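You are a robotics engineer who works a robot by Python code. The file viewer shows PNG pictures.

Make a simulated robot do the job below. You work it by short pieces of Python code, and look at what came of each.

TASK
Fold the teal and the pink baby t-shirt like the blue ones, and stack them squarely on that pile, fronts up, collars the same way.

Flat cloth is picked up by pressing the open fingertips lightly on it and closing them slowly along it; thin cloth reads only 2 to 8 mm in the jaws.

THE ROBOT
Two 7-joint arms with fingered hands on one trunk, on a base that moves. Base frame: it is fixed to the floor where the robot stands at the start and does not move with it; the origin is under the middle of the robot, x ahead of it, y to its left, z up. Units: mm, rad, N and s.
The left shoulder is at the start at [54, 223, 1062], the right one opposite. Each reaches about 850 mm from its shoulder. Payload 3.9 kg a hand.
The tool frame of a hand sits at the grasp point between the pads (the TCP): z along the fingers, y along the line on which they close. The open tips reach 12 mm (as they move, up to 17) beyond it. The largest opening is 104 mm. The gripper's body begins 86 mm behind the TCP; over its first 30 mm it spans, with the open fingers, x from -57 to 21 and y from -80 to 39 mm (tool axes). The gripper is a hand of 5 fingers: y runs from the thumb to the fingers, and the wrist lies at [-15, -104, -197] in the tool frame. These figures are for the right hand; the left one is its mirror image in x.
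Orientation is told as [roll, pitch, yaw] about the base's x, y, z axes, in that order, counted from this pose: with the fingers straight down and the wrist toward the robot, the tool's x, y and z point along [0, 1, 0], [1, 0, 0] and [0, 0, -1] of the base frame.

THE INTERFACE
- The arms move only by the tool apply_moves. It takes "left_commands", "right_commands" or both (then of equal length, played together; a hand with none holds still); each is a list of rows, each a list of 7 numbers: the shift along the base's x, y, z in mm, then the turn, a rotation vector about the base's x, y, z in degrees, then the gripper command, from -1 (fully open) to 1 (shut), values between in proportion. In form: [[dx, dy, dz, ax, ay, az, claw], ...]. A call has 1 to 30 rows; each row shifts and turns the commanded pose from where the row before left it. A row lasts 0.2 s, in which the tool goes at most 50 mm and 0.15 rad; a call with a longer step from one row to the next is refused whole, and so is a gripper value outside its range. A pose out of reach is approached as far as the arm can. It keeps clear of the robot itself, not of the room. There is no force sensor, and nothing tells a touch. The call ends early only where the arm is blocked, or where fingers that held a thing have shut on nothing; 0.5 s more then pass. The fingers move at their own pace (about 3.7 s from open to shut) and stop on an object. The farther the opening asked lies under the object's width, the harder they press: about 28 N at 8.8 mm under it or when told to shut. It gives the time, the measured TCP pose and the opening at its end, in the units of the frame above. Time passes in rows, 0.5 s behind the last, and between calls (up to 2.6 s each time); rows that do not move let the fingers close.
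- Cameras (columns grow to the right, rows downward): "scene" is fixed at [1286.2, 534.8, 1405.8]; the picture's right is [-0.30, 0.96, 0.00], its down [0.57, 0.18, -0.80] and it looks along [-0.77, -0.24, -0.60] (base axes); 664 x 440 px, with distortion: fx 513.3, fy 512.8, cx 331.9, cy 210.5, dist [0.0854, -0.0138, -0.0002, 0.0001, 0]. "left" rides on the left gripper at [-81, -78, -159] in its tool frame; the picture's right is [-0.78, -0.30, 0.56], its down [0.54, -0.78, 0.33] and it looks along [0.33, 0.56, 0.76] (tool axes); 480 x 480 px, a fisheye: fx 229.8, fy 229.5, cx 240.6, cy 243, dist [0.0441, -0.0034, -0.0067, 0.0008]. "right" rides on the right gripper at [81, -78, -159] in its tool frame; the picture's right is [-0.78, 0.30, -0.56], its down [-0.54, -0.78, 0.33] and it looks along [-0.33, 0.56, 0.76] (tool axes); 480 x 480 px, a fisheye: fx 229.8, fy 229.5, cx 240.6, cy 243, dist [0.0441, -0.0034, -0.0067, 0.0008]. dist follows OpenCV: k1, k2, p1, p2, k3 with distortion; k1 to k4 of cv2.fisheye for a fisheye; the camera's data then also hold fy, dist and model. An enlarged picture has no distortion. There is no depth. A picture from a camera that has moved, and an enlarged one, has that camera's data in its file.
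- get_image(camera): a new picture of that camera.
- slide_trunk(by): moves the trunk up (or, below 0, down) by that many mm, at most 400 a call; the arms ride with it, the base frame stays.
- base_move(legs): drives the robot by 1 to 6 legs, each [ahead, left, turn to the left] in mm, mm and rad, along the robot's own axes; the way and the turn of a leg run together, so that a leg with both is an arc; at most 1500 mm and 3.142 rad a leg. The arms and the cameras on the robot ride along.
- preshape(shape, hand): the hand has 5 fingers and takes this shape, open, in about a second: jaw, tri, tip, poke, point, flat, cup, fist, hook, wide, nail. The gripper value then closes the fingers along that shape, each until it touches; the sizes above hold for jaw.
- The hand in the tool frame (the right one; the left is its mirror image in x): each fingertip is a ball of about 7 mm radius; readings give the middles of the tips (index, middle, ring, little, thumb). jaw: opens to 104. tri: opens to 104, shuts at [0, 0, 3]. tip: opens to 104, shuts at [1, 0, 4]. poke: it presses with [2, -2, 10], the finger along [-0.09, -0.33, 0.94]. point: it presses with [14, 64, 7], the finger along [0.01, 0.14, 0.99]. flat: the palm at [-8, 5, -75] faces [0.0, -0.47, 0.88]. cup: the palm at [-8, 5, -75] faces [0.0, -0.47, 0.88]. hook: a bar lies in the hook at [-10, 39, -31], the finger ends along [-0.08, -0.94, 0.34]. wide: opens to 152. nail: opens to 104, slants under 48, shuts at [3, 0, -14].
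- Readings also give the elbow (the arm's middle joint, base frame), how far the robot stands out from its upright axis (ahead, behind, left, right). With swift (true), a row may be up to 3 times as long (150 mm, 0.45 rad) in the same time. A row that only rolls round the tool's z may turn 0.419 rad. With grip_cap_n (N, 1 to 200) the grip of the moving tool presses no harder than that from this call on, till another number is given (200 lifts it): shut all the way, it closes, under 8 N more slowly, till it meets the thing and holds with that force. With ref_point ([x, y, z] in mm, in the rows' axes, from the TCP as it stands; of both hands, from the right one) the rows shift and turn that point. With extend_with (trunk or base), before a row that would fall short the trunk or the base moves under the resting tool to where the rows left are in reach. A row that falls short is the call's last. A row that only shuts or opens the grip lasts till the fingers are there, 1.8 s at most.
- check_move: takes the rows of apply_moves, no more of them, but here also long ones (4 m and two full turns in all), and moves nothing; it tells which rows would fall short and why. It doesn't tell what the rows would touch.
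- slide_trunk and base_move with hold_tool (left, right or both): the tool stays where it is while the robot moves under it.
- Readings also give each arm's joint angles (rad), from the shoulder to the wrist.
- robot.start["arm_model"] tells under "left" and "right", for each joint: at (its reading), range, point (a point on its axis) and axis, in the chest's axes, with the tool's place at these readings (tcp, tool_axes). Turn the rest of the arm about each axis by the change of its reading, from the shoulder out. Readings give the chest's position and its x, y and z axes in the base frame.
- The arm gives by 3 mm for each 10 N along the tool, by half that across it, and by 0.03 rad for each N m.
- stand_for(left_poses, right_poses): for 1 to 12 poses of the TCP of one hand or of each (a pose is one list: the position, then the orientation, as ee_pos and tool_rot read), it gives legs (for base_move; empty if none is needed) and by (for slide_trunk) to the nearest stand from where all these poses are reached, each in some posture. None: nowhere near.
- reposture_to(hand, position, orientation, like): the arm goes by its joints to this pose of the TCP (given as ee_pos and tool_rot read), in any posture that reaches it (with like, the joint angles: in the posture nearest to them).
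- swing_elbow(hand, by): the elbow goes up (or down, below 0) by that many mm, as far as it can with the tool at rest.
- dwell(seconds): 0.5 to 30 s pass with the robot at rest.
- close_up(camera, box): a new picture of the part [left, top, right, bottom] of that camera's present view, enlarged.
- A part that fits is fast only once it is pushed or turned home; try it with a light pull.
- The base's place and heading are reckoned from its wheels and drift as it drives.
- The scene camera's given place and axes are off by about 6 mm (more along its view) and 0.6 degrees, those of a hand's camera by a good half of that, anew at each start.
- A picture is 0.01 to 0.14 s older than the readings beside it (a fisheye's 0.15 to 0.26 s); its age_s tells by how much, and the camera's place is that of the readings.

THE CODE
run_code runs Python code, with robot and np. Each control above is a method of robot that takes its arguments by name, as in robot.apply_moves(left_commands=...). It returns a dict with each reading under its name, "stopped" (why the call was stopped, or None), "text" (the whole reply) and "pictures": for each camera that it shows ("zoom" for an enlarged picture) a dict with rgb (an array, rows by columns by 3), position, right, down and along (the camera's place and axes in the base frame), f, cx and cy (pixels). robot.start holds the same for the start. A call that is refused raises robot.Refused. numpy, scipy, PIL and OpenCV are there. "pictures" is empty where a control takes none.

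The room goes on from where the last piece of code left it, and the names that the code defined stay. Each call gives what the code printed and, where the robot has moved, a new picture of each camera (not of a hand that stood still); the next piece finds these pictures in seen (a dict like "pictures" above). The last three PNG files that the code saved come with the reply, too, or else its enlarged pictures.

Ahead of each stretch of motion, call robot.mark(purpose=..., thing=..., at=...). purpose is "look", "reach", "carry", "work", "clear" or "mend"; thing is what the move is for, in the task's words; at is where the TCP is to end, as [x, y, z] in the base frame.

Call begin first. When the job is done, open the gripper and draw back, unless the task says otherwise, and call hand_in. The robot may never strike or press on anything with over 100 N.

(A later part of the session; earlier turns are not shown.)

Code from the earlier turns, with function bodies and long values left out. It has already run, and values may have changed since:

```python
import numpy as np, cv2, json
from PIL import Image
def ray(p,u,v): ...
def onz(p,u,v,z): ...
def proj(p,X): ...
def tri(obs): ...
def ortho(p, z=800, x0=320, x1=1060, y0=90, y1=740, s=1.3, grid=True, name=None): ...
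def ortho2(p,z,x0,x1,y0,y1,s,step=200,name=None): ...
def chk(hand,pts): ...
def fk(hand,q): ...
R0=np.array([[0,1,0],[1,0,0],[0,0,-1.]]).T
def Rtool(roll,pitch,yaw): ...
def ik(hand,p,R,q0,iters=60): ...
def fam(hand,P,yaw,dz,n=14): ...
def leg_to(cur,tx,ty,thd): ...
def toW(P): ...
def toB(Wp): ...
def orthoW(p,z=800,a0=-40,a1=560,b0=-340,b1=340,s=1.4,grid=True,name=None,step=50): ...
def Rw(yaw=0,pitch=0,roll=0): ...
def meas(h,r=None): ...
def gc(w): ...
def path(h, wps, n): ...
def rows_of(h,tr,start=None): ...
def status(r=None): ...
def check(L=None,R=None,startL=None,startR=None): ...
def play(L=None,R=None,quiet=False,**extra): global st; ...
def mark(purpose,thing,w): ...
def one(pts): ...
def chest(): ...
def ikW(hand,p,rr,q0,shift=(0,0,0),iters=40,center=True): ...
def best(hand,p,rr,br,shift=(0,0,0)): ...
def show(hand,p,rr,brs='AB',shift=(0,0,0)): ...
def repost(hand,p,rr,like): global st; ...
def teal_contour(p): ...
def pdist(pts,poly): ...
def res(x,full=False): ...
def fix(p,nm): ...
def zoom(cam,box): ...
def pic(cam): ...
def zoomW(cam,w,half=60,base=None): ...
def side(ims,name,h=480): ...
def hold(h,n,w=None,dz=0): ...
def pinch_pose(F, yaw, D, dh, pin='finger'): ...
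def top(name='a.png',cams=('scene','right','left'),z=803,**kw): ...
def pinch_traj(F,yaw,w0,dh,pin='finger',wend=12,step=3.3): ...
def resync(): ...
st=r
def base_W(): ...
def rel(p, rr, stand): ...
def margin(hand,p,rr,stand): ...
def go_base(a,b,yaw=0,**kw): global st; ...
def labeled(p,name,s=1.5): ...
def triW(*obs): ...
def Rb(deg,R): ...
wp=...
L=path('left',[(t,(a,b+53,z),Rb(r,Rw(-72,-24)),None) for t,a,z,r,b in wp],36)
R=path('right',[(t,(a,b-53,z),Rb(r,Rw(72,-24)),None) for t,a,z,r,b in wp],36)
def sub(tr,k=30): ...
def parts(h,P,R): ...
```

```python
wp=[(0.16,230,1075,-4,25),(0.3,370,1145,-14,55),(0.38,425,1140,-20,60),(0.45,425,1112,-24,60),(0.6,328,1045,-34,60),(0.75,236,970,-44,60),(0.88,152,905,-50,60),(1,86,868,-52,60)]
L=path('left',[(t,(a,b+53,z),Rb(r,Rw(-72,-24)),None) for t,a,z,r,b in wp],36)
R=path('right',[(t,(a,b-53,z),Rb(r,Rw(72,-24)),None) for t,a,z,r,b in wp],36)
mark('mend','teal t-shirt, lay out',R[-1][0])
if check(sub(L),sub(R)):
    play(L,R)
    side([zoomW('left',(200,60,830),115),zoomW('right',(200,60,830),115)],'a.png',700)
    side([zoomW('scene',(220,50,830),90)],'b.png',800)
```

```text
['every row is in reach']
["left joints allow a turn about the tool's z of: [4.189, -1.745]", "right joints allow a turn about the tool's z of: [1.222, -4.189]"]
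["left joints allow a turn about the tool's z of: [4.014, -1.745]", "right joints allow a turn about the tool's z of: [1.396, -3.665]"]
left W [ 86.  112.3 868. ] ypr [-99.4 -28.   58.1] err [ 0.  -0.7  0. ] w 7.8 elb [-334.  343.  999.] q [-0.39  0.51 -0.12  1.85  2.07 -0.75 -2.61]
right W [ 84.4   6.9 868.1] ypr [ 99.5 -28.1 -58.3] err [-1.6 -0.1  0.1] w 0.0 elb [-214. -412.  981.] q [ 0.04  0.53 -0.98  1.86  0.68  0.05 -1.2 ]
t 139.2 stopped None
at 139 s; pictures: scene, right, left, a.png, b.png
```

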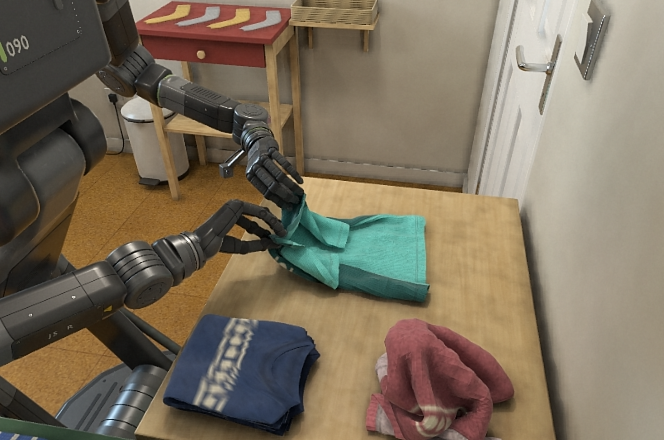

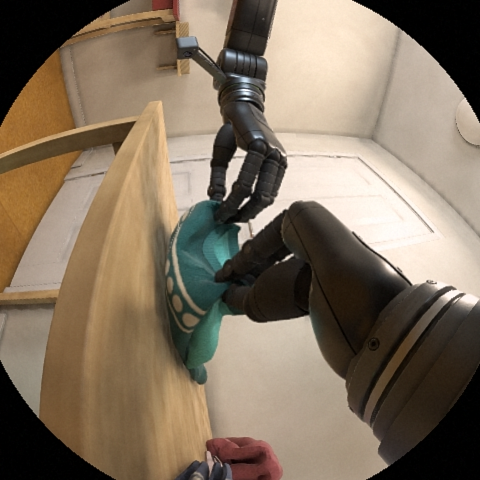

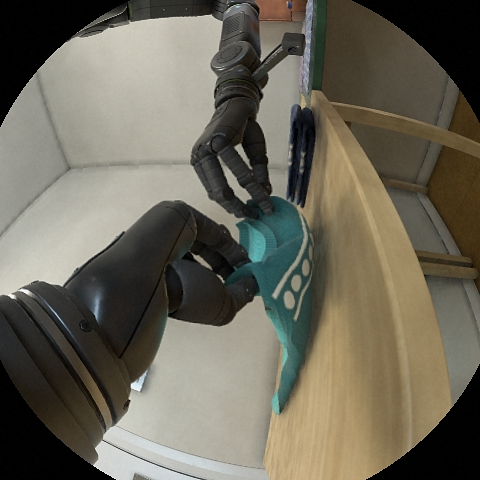

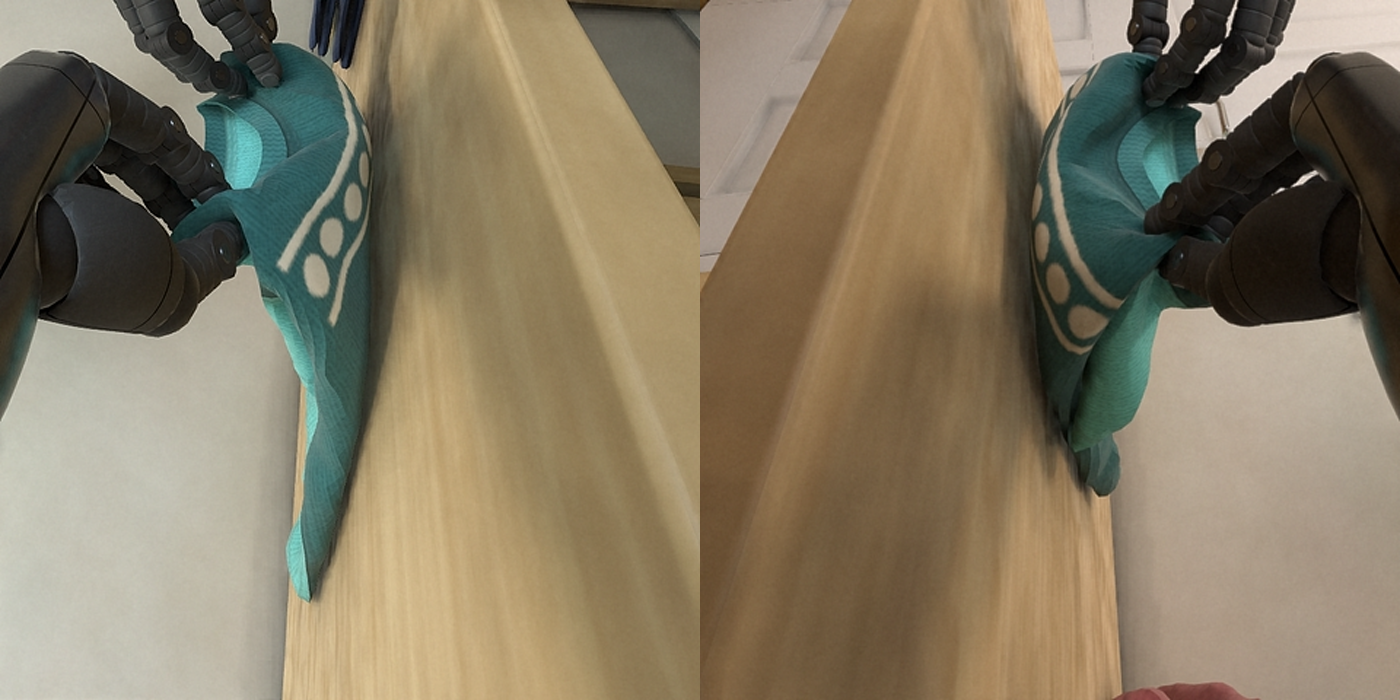

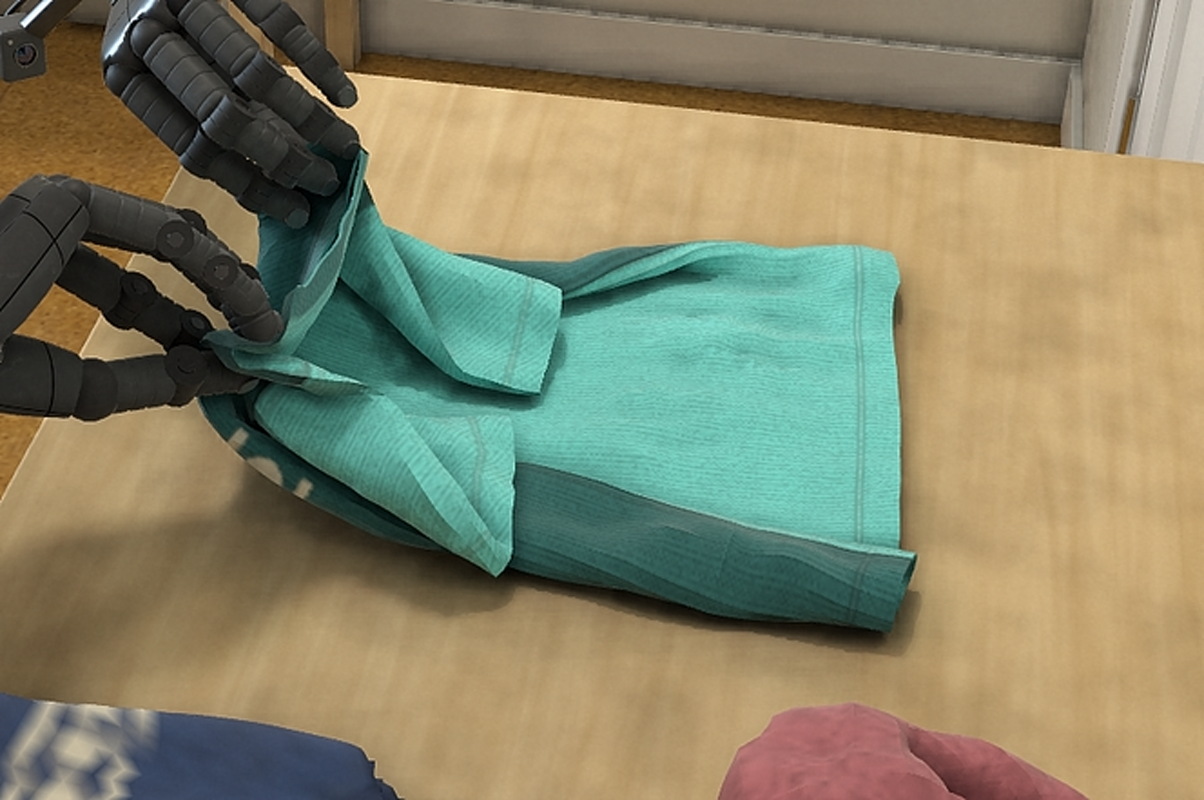

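```python
wp=[(0.3,52,838,-52,53,None),(0.55,36,836,-52,62,32),(0.75,10,846,-46,95,40),(1,20,920,-20,120,44)]
L=path('left',[(t,(a,60+s,z),Rb(r,Rw(-72,-24)),w) for t,a,z,r,s,w in wp],20)
R=path('right',[(t,(a,60-s,z),Rb(r,Rw(72,-24)),w) for t,a,z,r,s,w in wp],20)
print([parts('right',*R[i][:2]) for i in(5,10,14,19)])
mark('clear','teal t-shirt, shoulders',R[-1][0])
if check(L,R):
    play(L,R)
    side([zoomW('scene',(170,50,810),90)],'b.png',800)
    top('a.png',z=806,a0=-40,a1=400,b0=-100,b1=220,s=1.7,step=20)
```

```text
[{'cam': array([-107.,  -97.,  815.]), 'wrist': array([ -77., -164.,  893.]), 'thumbbase': array([-18., -98., 840.]), 'side': array([ 17., -45., 924.])}, {'cam': array([-128., -107.,  813.]), 'wrist': array([ -98., -174.,  890.]), 'thumbbase': array([ -39., -108.,  838.]), 'side': array([ -3., -55., 921.])}, {'cam': array([-154., -145.,  860.]), 'wrist': array([-110., -212.,  930.]), 'thumbbase': array([ -62., -146.,  867.]), 'side': array([-12., -93., 942.])}, {'cam': array([-131., -164.,  986.]), 'wrist': array([ -65., -231., 1036.]), 'thumbbase': array([ -42., -165.,  960.]), 'side': array([  32., -112., 1012.])}]
['every row is in reach']
["left joints allow a turn about the tool's z of: [2.967, -1.745]", "right joints allow a turn about the tool's z of: [0.873, -4.538]"]
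left W [ 20.  180.6 920.1] ypr [-81.5 -28.5  21.6] err [0.  0.6 0.1] w 41.2 elb [-324.  471. 1134.] q [-0.65  1.07  0.04  2.14  2.17 -0.59 -1.87]
right W [ 18.7 -59.9 920.4] ypr [ 81.9 -28.5 -21.8] err [-1.3  0.1  0.4] w 43.7 elb [-271. -452. 1005.] q [-0.19  0.65 -0.58  2.31  0.86 -0.6  -0.83]
t 143.8 stopped None
at 144 s; pictures: scene, right, left, b.png, a.png
```

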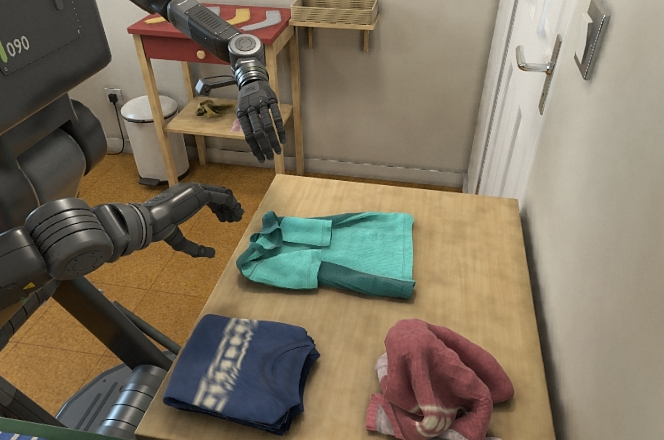

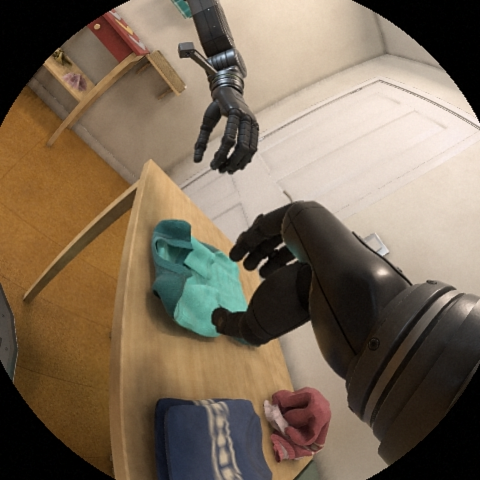

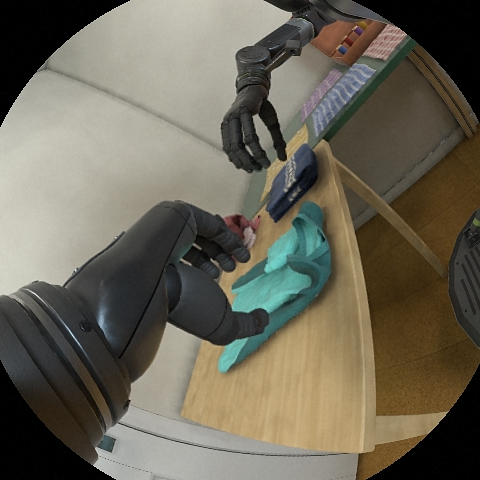

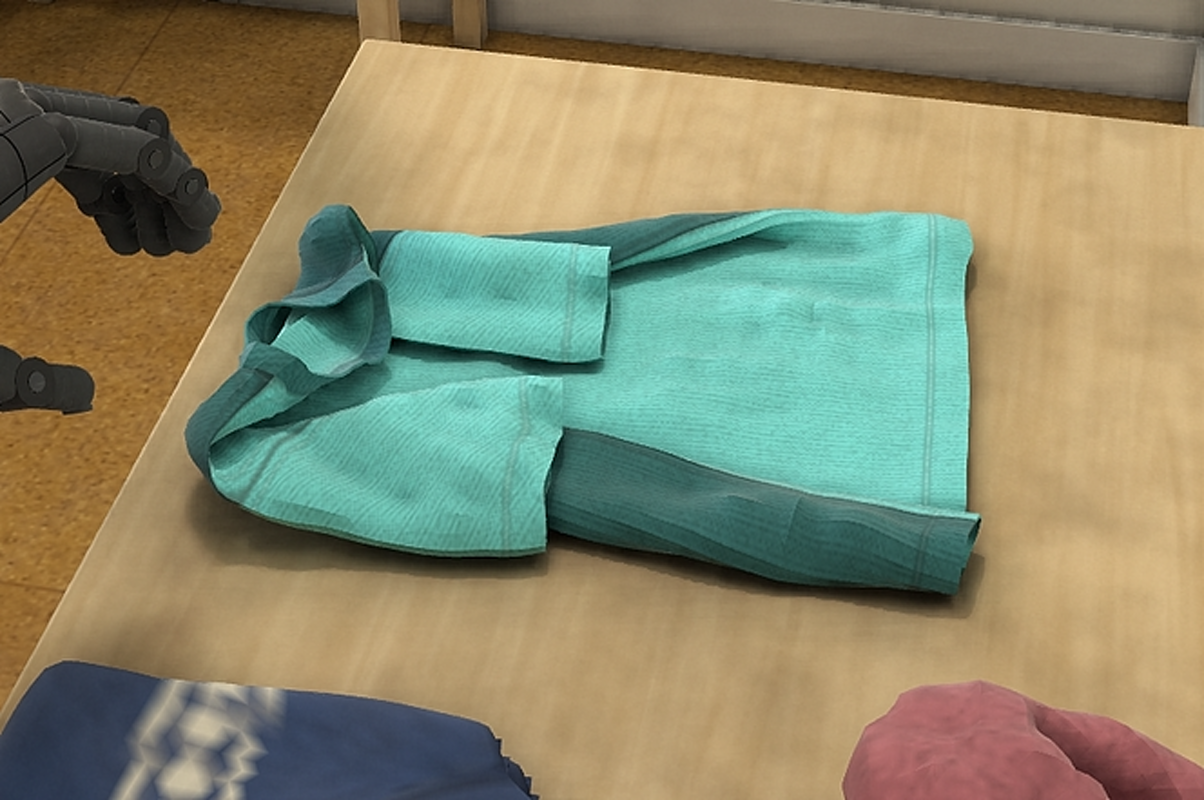

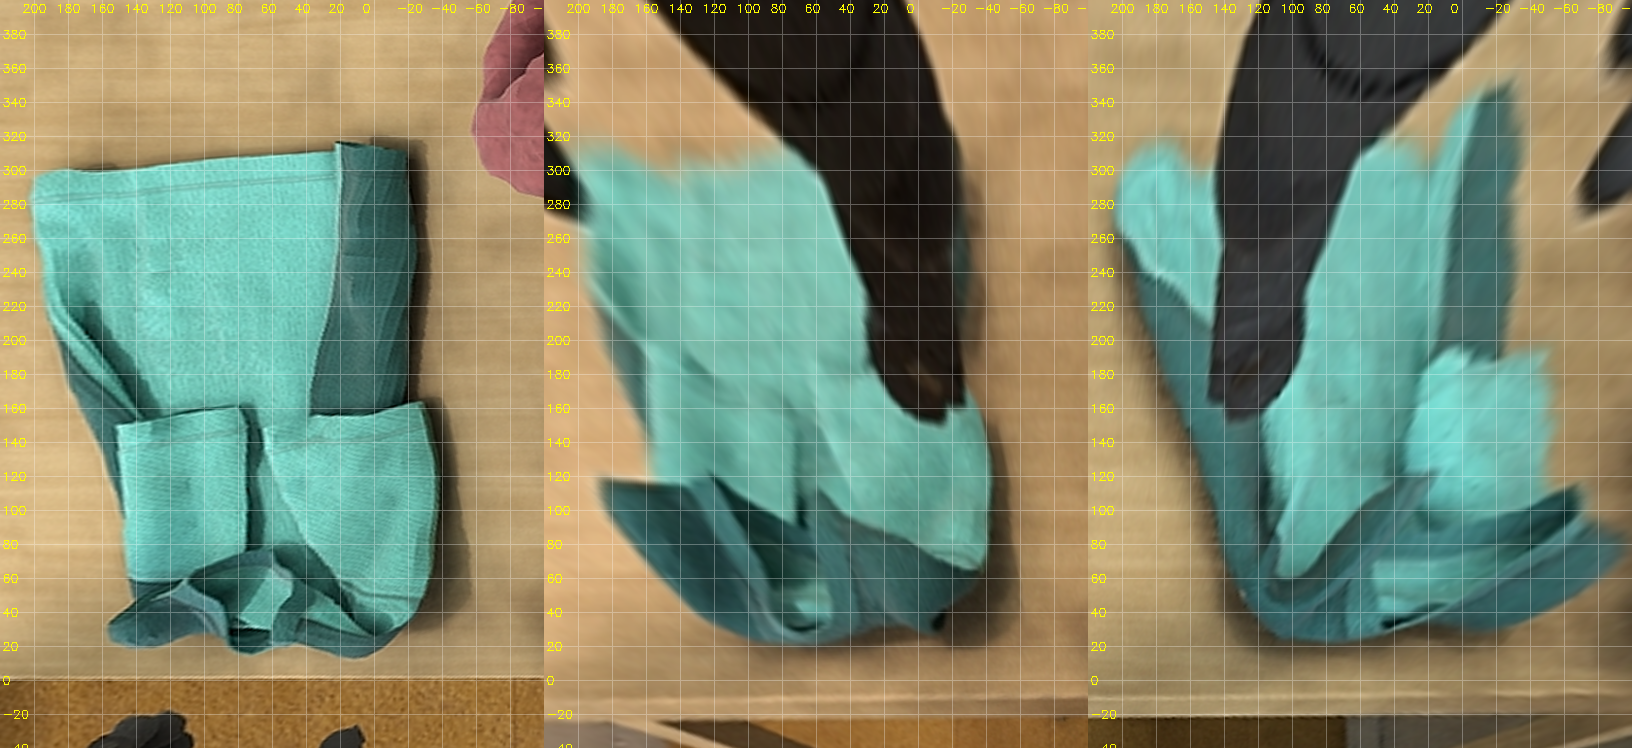

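```python
L=path('left',[(0.5,(95,150,935),(-40,-10,8),44),(1,(150,112,890),(0,0,0),40)],16)
R=path('right',[(0.5,(85,-50,925),(88,-12,-8),44),(1,(140,-35,885),(95,0,0),44)],16)
mark('mend','teal t-shirt, sleeves',R[-1][0])
if check(L,R):
    play(L,R)
    zl=zoomW('left',(130,80,815),85); zr=zoomW('right',(130,30,815),85); zs=zoomW('scene',(120,60,815),55)
    for p,n in((zl,'a.png'),(zs,'b.png'),(zr,'c.png')): Image.fromarray(p['rgb']).save(n)
```

```text
['every row is in reach']
["left joints allow a turn about the tool's z of: [4.189, -0.873]", "right joints allow a turn about the tool's z of: [2.094, -2.618]"]
left W [150.3 112.5 890.1] ypr [-0.1  0.1  0.1] err [0.3 0.5 0.1] w 39.5 elb [-195.  252.  953.] q [ 0.09  0.23 -0.37  2.11 -0.01 -1.52  0.43]
right W [139.7 -34.7 884.9] ypr [94.8 -0.2  0. ] err [-0.3  0.3 -0.1] w 43.9 elb [ -45. -351. 1021.] q [ 0.62  0.32 -0.82  1.64  1.14 -1.37 -0.8 ]
t 148.7 stopped None
at 149 s; pictures: scene, right, left, a.png, b.png, c.png
```

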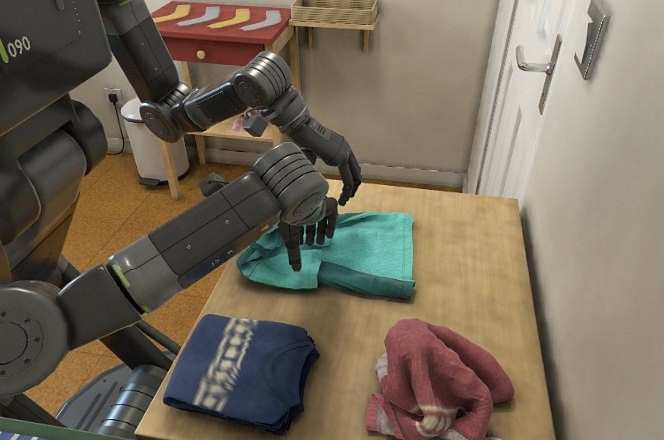

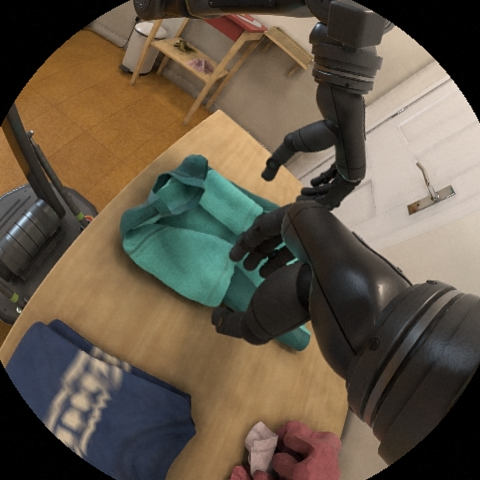

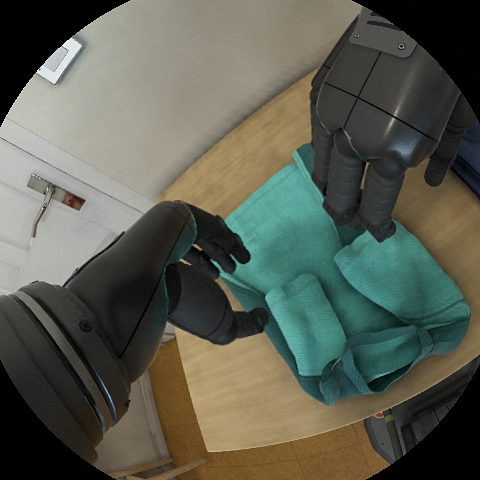

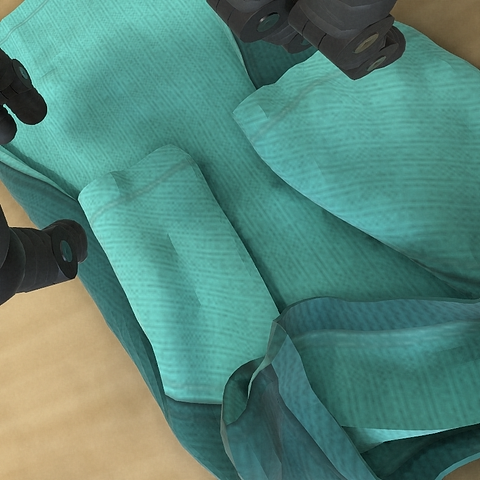

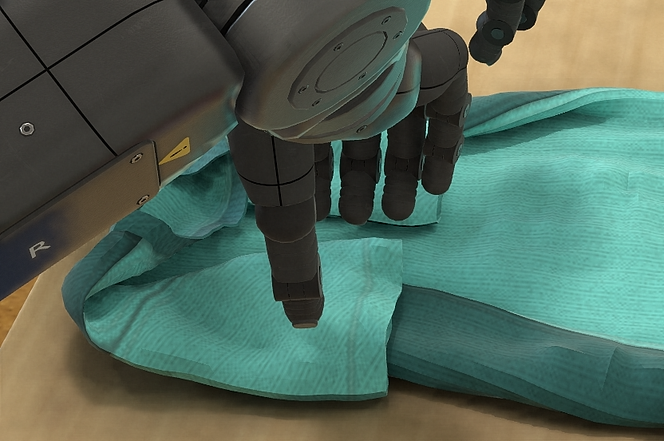

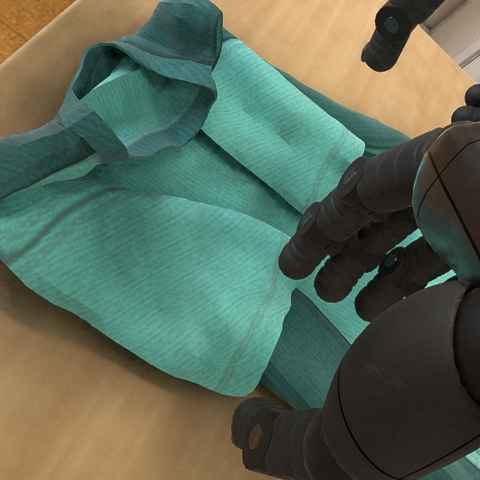

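```python
print('L cuff outer',triW((zl,79,194),(zr,365,143)))
print('L cuff inner',triW((zl,192,153),(zs,440,222)))
print('R cuff inner',triW((zl,234,112),(zs,400,241)))
print('R tip',triW((zs,386,394),(zr,245,397)))
print('R edge',triW((zs,112,355),(zr,5,262)))
for z in(810,820,830): print(z,toW(onz(zr,245,397,z)).round(),toW(onz(zr,150,368,z)).round(),toW(onz(zl,135,165,z)).round(),toW(onz(zl,192,153,z)).round())
```

```text
L cuff outer (array([158.1, 127.7, 821.5]), [1.7, 1.7])
L cuff inner (array([158.1,  73.4, 806.3]), [7.0, 7.0])
R cuff inner (array([153.2,  42.2, 825. ]), [0.7, 0.7])
R tip (array([164.6, -34.7, 811.8]), [1.4, 1.4])
R edge (array([ 54.4, -46.3, 823. ]), [2.0, 2.0])
810 [164. -35. 810.] [121. -47. 810.] [159.  97. 810.] [150.  69. 810.]
820 [160. -39. 820.] [119. -50. 820.] [156.  95. 820.] [147.  68. 820.]
830 [156. -43. 830.] [116. -53. 830.] [152.  92. 830.] [144.  66. 830.]
at 149 s; pictures: none, as the robot has not moved
```

```python
FL=np.array([120,100,815.]); PL,RL=pinch_pose(FL,-5,54,-0.3,'thumb')
PR=np.array([146,-27,825.]); RR_=Rw(100,-30)
L=path('left',[(0.6,PL+[0,0,25],RL,40),(1,PL,RL,40)],11); R=path('right',[(0.5,PR+[4,-26,16],RR_,40),(0.72,PR+[4,-22,0],RR_,40),(1,PR,RR_,40)],11)
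L2=pinch_traj(FL,-5,40,-0.3,'thumb'); R2=[(PR+np.array([0,-1,-3])*min(1,(i+1)/8),RR_,L2[i][2]) for i in range(len(L2))]
mark('mend','teal t-shirt, pinch sleeves',PR)
if check(L+L2,R+R2): play(L+L2,R+R2,grip_cap_n=15)
print(st['left_fingertips'],st['right_fingertips'])
side([zoomW('left',L2[-1][0],65),zoomW('right',PR,65)],'a.png',600)
```

```text
['every row is in reach']
["left joints allow a turn about the tool's z of: [4.189, -0.698]", "right joints allow a turn about the tool's z of: [2.094, -1.745]"]
left W [124.   99.8 818.6] ypr [-4.8 -0.8  0.1] err [-1.   0.3  0. ] w 6.7 elb [-245.  261.  952.] q [-0.06  0.26 -0.42  2.02 -0.05 -1.24  0.42]
right W [145.4 -28.2 822.2] ypr [ 99.9 -30.1   0.2] err [-0.6 -0.2  0.2] w 6.5 elb [ -80. -331.  992.] q [ 0.46  0.25 -0.61  1.18  1.64 -1.29 -1.57]
t 153.6 stopped None
[[-5.4, 9.6, 3.3], [11.2, 8.3, 2.0], [27.1, 6.0, 0.5], [42.4, 8.4, -12.2], [0.0, 0.0, -0.6]] [[5.6, 9.6, 2.6], [-10.7, 8.2, 1.7], [-28.2, 6.9, 0.1], [-41.3, 8.7, -11.8], [0.5, 0.6, -1.3]]
at 154 s; pictures: scene, right, left, a.png
```

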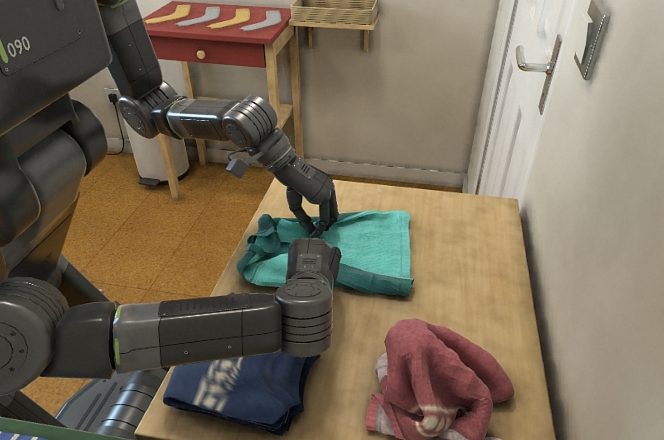

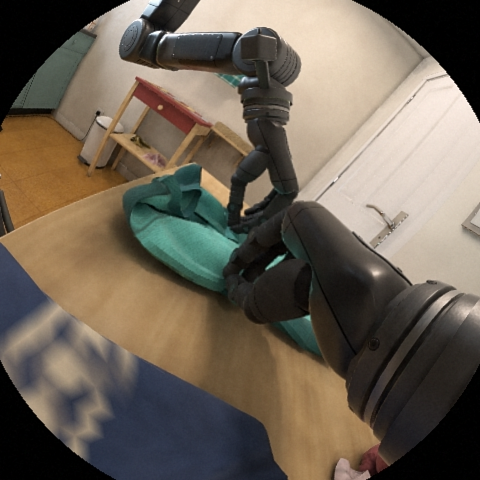

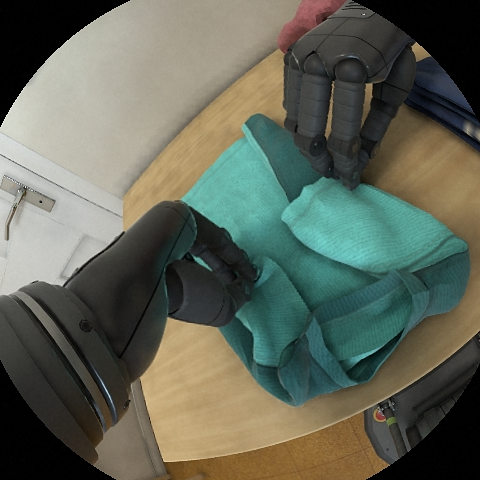

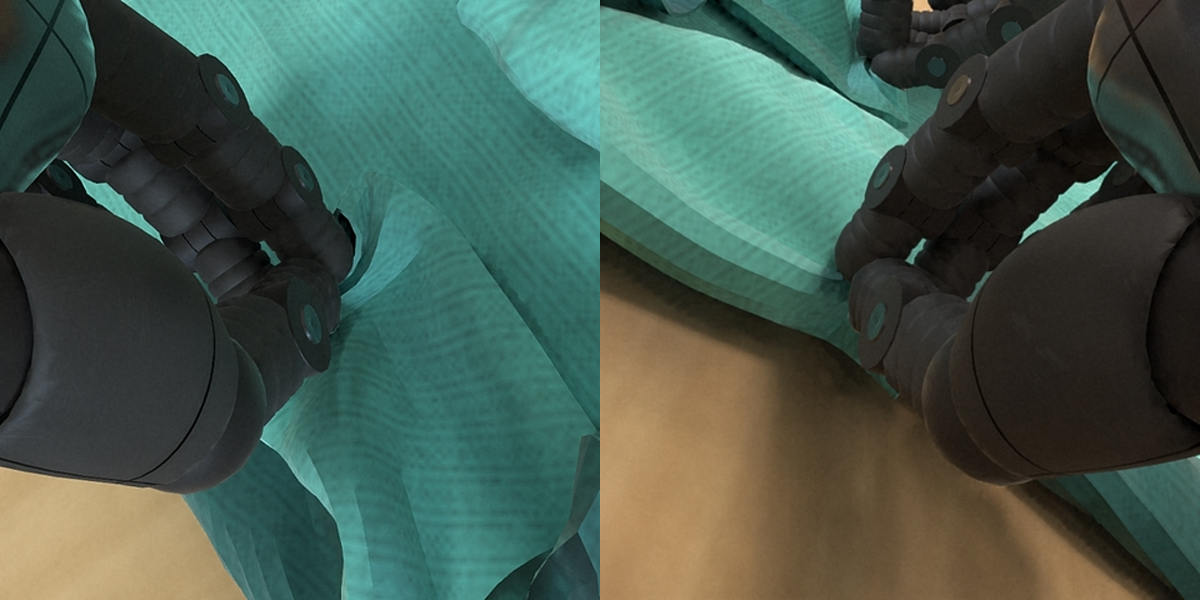

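```python
L=path('left',[(0.4,(124,108,848),(-12,0),None),(1,(115,160,880),(-48,0),None)],9)
R=path('right',[(0.4,(142,-36,845),(94,-26),None),(1,(125,-70,868),(74,-18),None)],9)
mark('mend','teal t-shirt, spread sleeves',R[-1][0])
if check(L,R): play(L,R)
side([zoomW('left',L[-1][0]-[0,30,30],100),zoomW('right',R[-1][0]+[0,30,-30],100)],'a.png',600)
side([zoomW('scene',(150,50,830),80)],'b.png',700)
```

```text
['every row is in reach']
["left joints allow a turn about the tool's z of: [3.316, -2.094]", "right joints allow a turn about the tool's z of: [1.222, -4.189]"]
left W [114.7 160.2 880.6] ypr [-47.9  -0.1   0.1] err [-0.3  0.2  0.6] w 0.8 elb [-203.  397. 1024.] q [ 0.09  0.72 -0.34  2.06  0.9  -1.18 -0.28]
right W [123.9 -69.9 868.2] ypr [ 74.  -18.1  -0.1] err [-1.1  0.1  0.2] w 3.6 elb [-153. -401.  987.] q [ 0.23  0.48 -0.57  1.84  1.16 -1.   -0.78]
t 156.2 stopped None
at 156 s; pictures: scene, right, left, a.png, b.png
```

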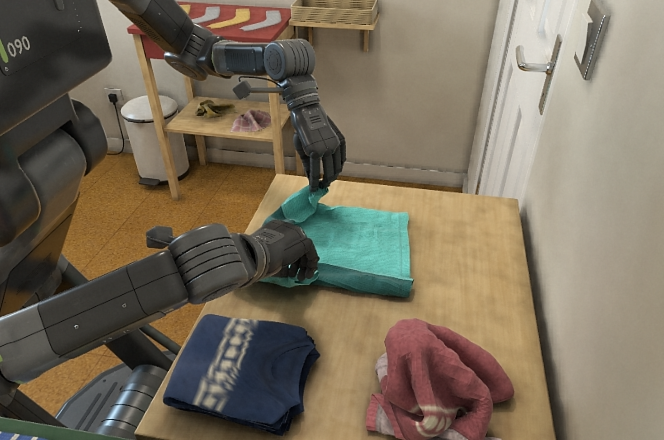

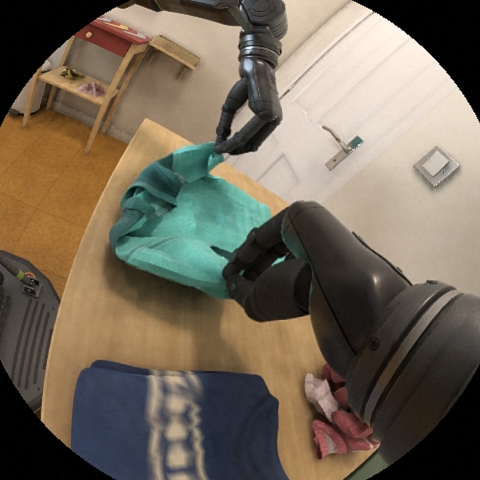

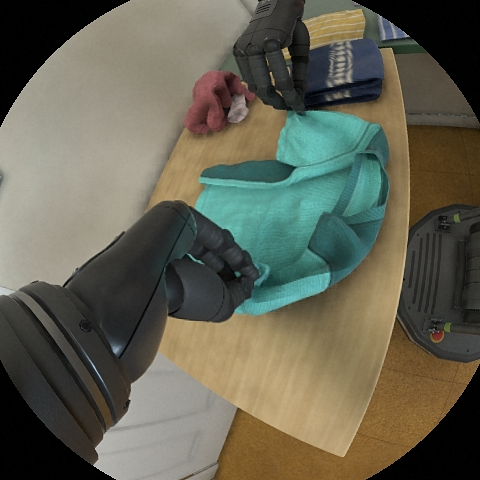

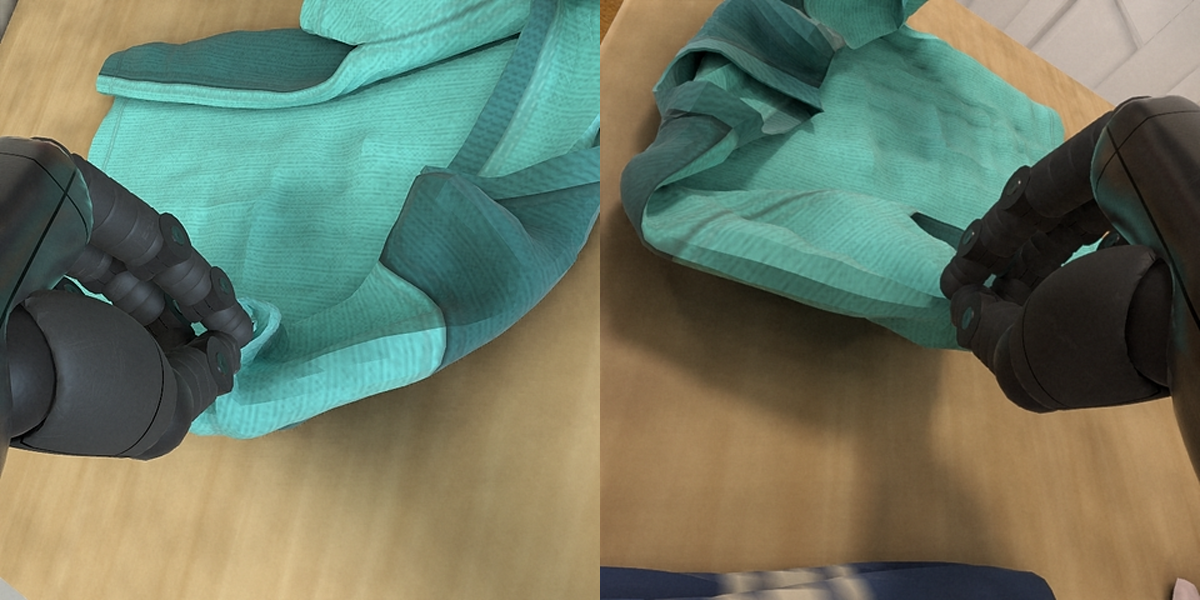

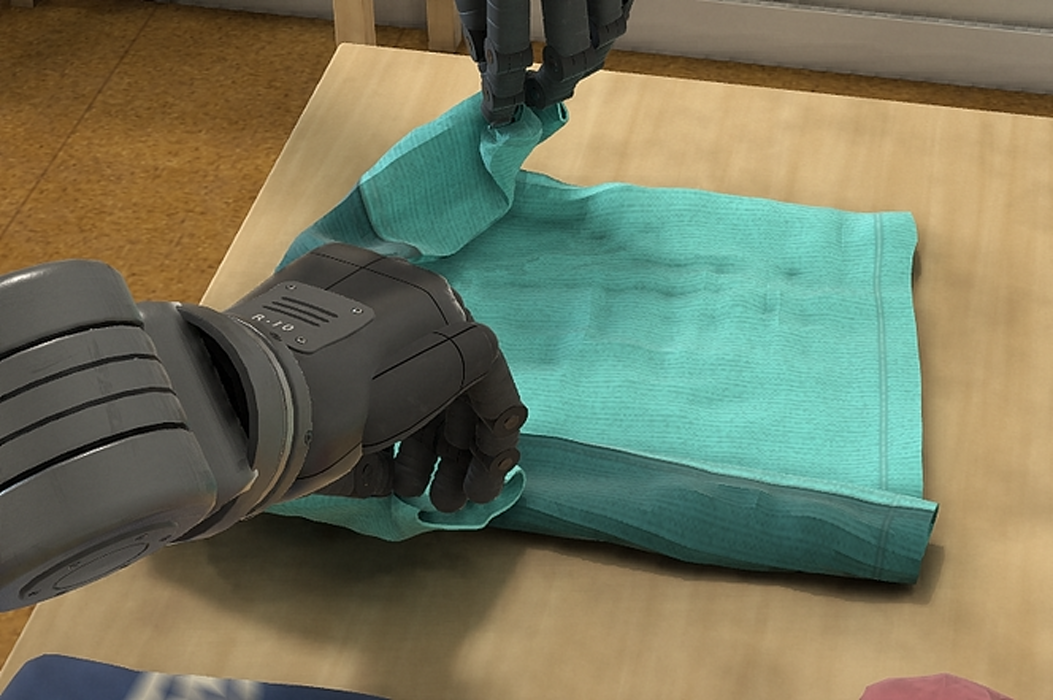

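```python
L=path('left',[(0.5,(98,220,880),(-85,0),None),(1,(88,256,850),(-115,-5),None)],13)
R=path('right',[(0.5,(85,-95,872),(56,-14),None),(1,(55,-108,858),(41,-10),None)],13)
mark('mend','teal t-shirt, spread sleeves',R[-1][0])
if check(L,R): play(L,R)
side([zoomW('left',(100,120,810),120),zoomW('right',(100,20,810),120)],'a.png',700)
side([zoomW('scene',(150,60,830),90)],'b.png',700)
```

```text
['every row is in reach']
["left joints allow a turn about the tool's z of: [1.92, -3.665]", "right joints allow a turn about the tool's z of: [0.524, -4.887]", 'stopped in row 13 (right hand): the held thing left the tool; the commanded pose is now the measured one']
STOPPED stopped in row 13 (right hand): the held thing left the tool; the commanded pose is now the measured one
left W [ 87.2 254.9 853.7] ypr [-1.128e+02 -4.700e+00  1.000e-01] err [-0.8 -1.1  3.7] w 0.8 elb [-148.  423. 1067.] q [ 0.36  0.84 -0.48  1.52  1.62 -1.63 -1.69]
right W [  55.7 -106.8  860. ] ypr [ 42.3 -10.3  -0.1] err [0.7 1.2 2. ] w 0.0 elb [-279. -379.  967.] q [-0.19  0.39 -0.45  2.23  0.37 -1.04 -0.13]
t 159.0 stopped stopped in row 13 (right hand): the held thing left the tool; the commanded pose is now the measured one
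at 159 s; pictures: scene, right, left, a.png, b.png
```

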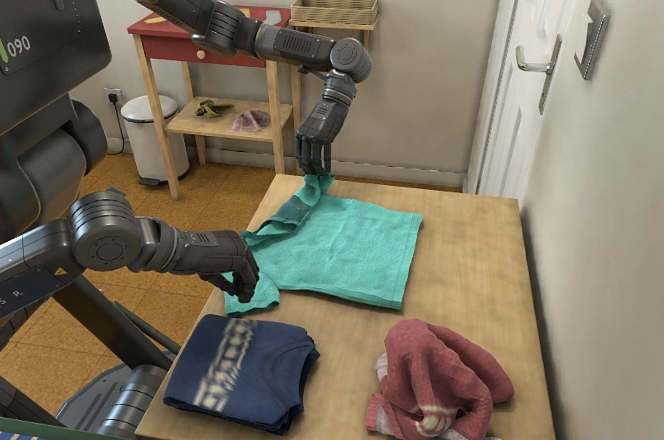

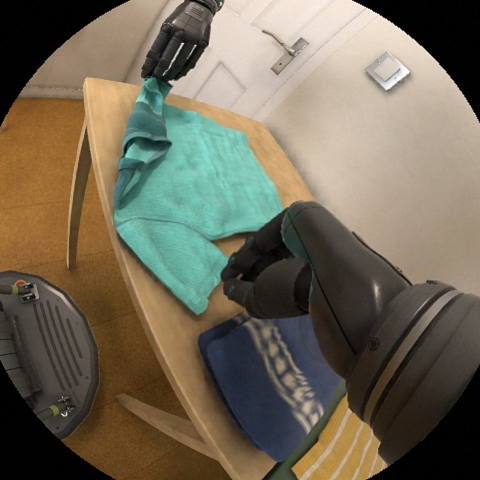

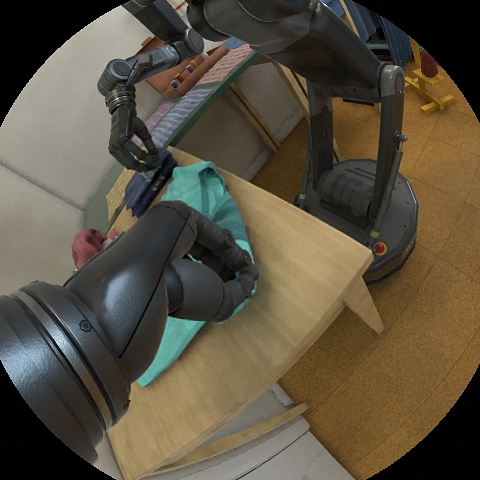

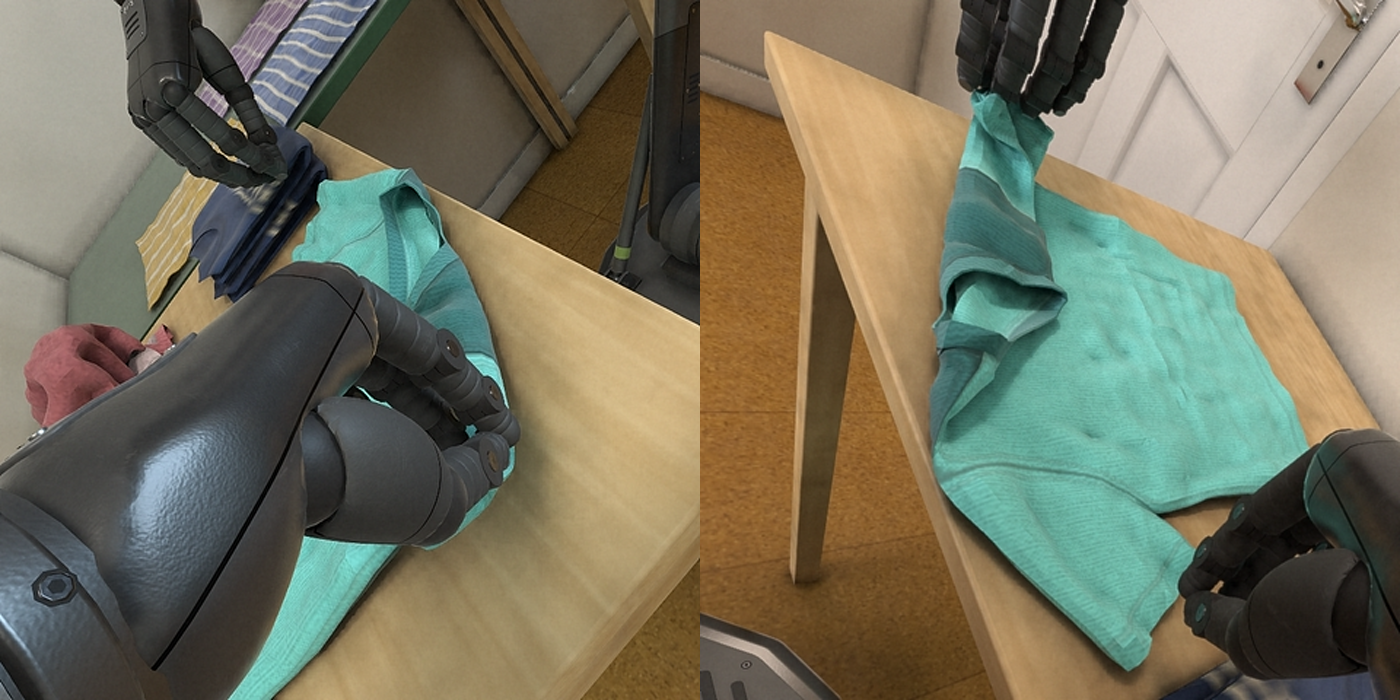

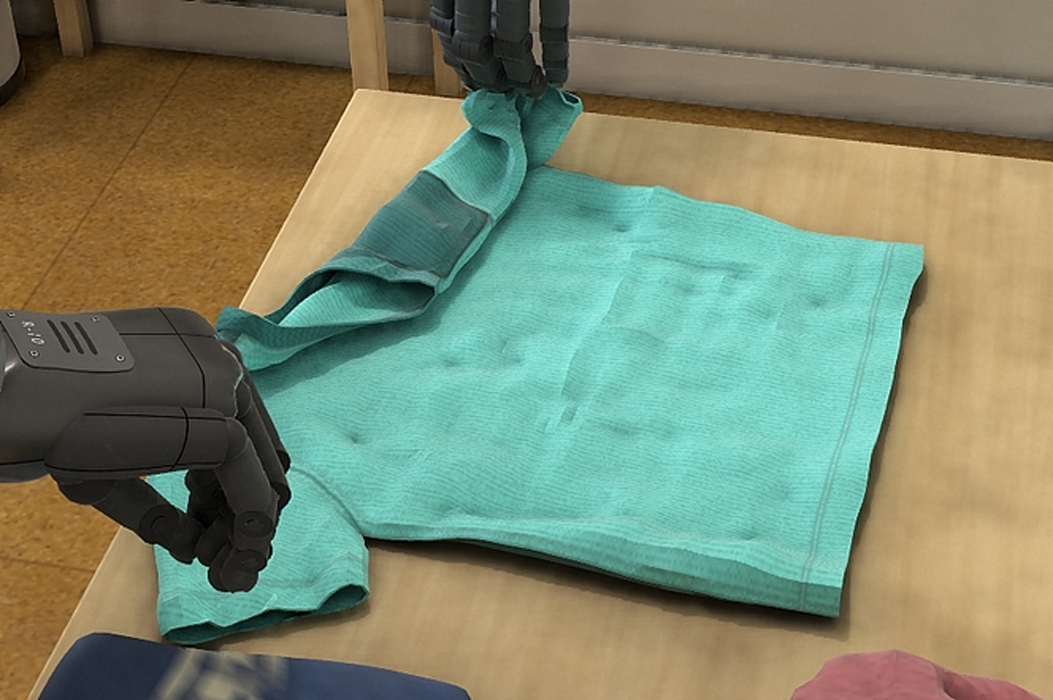

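```python
top('a.png',z=805,a0=-60,a1=380,b0=-160,b1=300,s=1.3,step=20)
zl=zoomW('left',(40,100,820),70); zr=zoomW('right',(50,100,820),70); zs=zoomW('scene',(60,110,820),45)
Image.fromarray(zr['rgb']).save('b.png'); Image.fromarray(zs['rgb']).save('c.png')
```

```text
at 159 s; pictures: a.png, b.png, c.png
```

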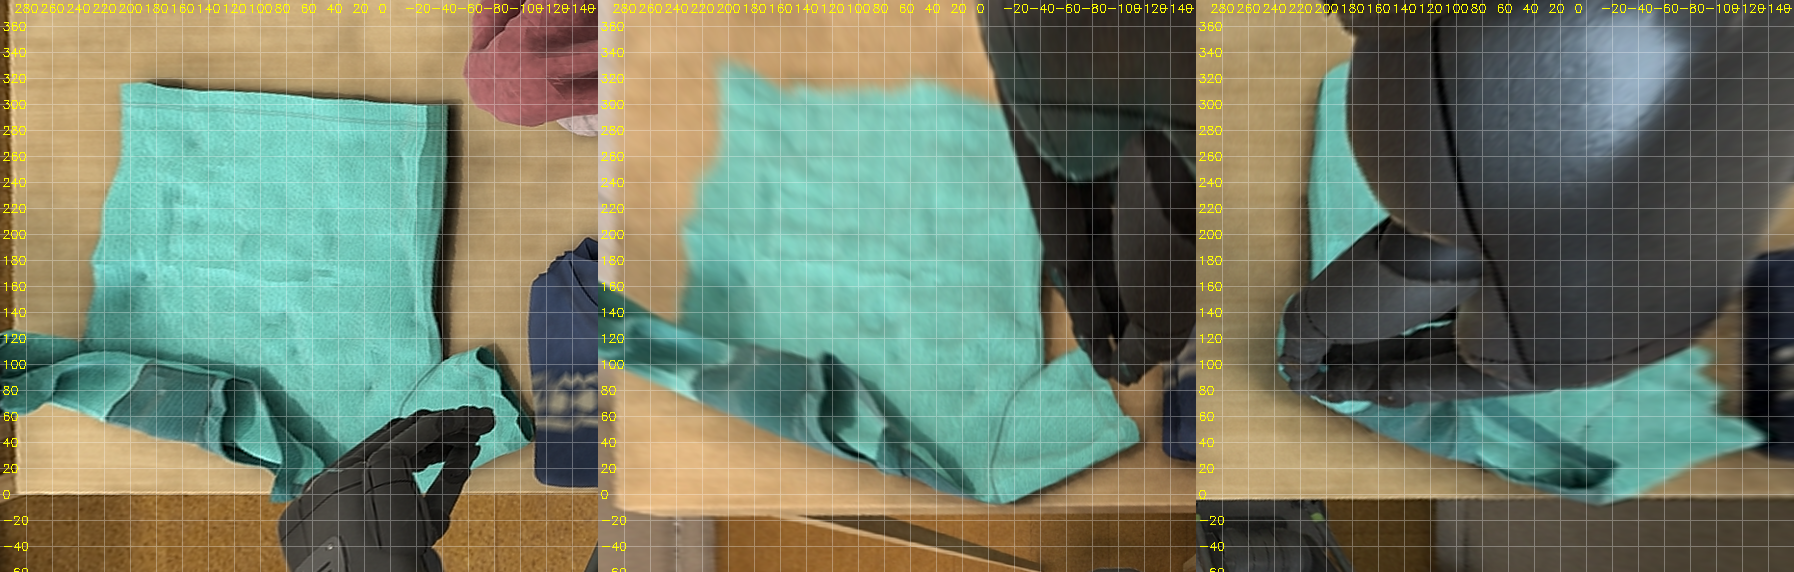

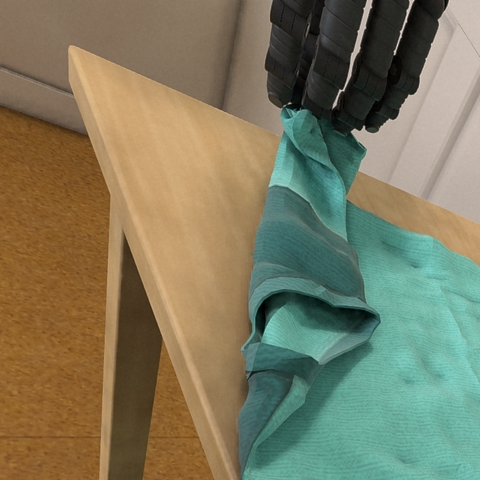

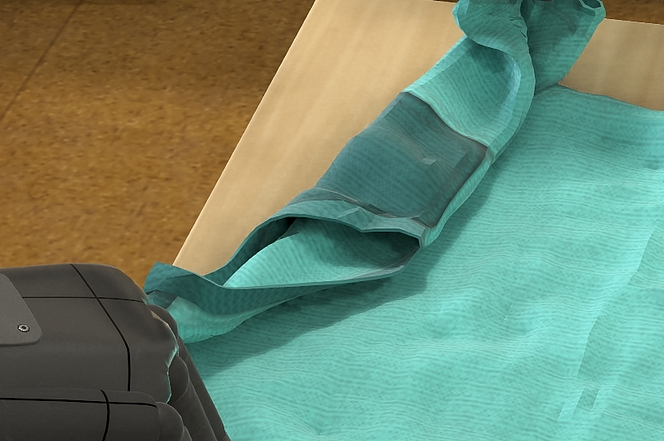

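```python
print('L neck',triW((zr,380,319),(zs,421,243))); print('R neck',triW((zr,243,348),(zs,150,268))); print('seam',triW((zr,348,243),(zs,490,152)))
```

```text
L neck (array([ 95.3, 103.9, 819.9]), [0.8, 0.8])
R neck (array([  6.2,  58.9, 828.2]), [1.6, 1.6])
seam (array([104.2, 174.9, 813.5]), [0.7, 0.7])
at 159 s; pictures: none, as the robot has not moved
```

```python
P=np.array([92,135,827.]); RR_=Rw(8,18)
R=path('right',[(0.3,(60,-60,890),(34,-4),16),(0.75,P+[4,-10,45],Rw(12,14),38),(1,P,RR_,42)],17)
ws=np.linspace(42,12,9)[1:]
R+=[(P+np.array([-13,0,-3.5])*(i+1)/8,RR_,gc(w)) for i,w in enumerate(ws)]; R+=[(R[-1][0],RR_,1.0)]*3
mark('mend','teal t-shirt, folded-over shoulder',R[-1][0])
if check(R=R): play(R=R,grip_cap_n=15)
print(st['right_fingertips'])
side([zoomW('right',R[-1][0],65),zoomW('scene',(60,110,820),45)],'a.png',600)
```

```text
['every row is in reach']
["right joints allow a turn about the tool's z of: [0.175, -1.92]"]
left W [ 88.1 254.8 853.5] ypr [-112.5   -4.6    0. ] err [ 0.9 -0.1 -0.2] w 0.8 elb [-148.  423. 1067.] q [ 0.36  0.84 -0.48  1.53  1.62 -1.62 -1.69]
right W [ 80.2 134.6 823.4] ypr [ 8.1 18.1 -0.1] err [ 1.2 -0.4 -0.1] w 5.9 elb [ -11. -185. 1047.] q [ 0.78 -0.17 -1.44  1.33  0.44 -1.52  1.29]
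t 165.6 stopped None
[[6.8, 9.3, 4.3], [-11.9, 7.4, 3.0], [-28.3, 3.6, 1.3], [-41.2, 6.1, -11.9], [1.8, -5.3, 0.5]]
at 166 s; pictures: scene, right, a.png
```

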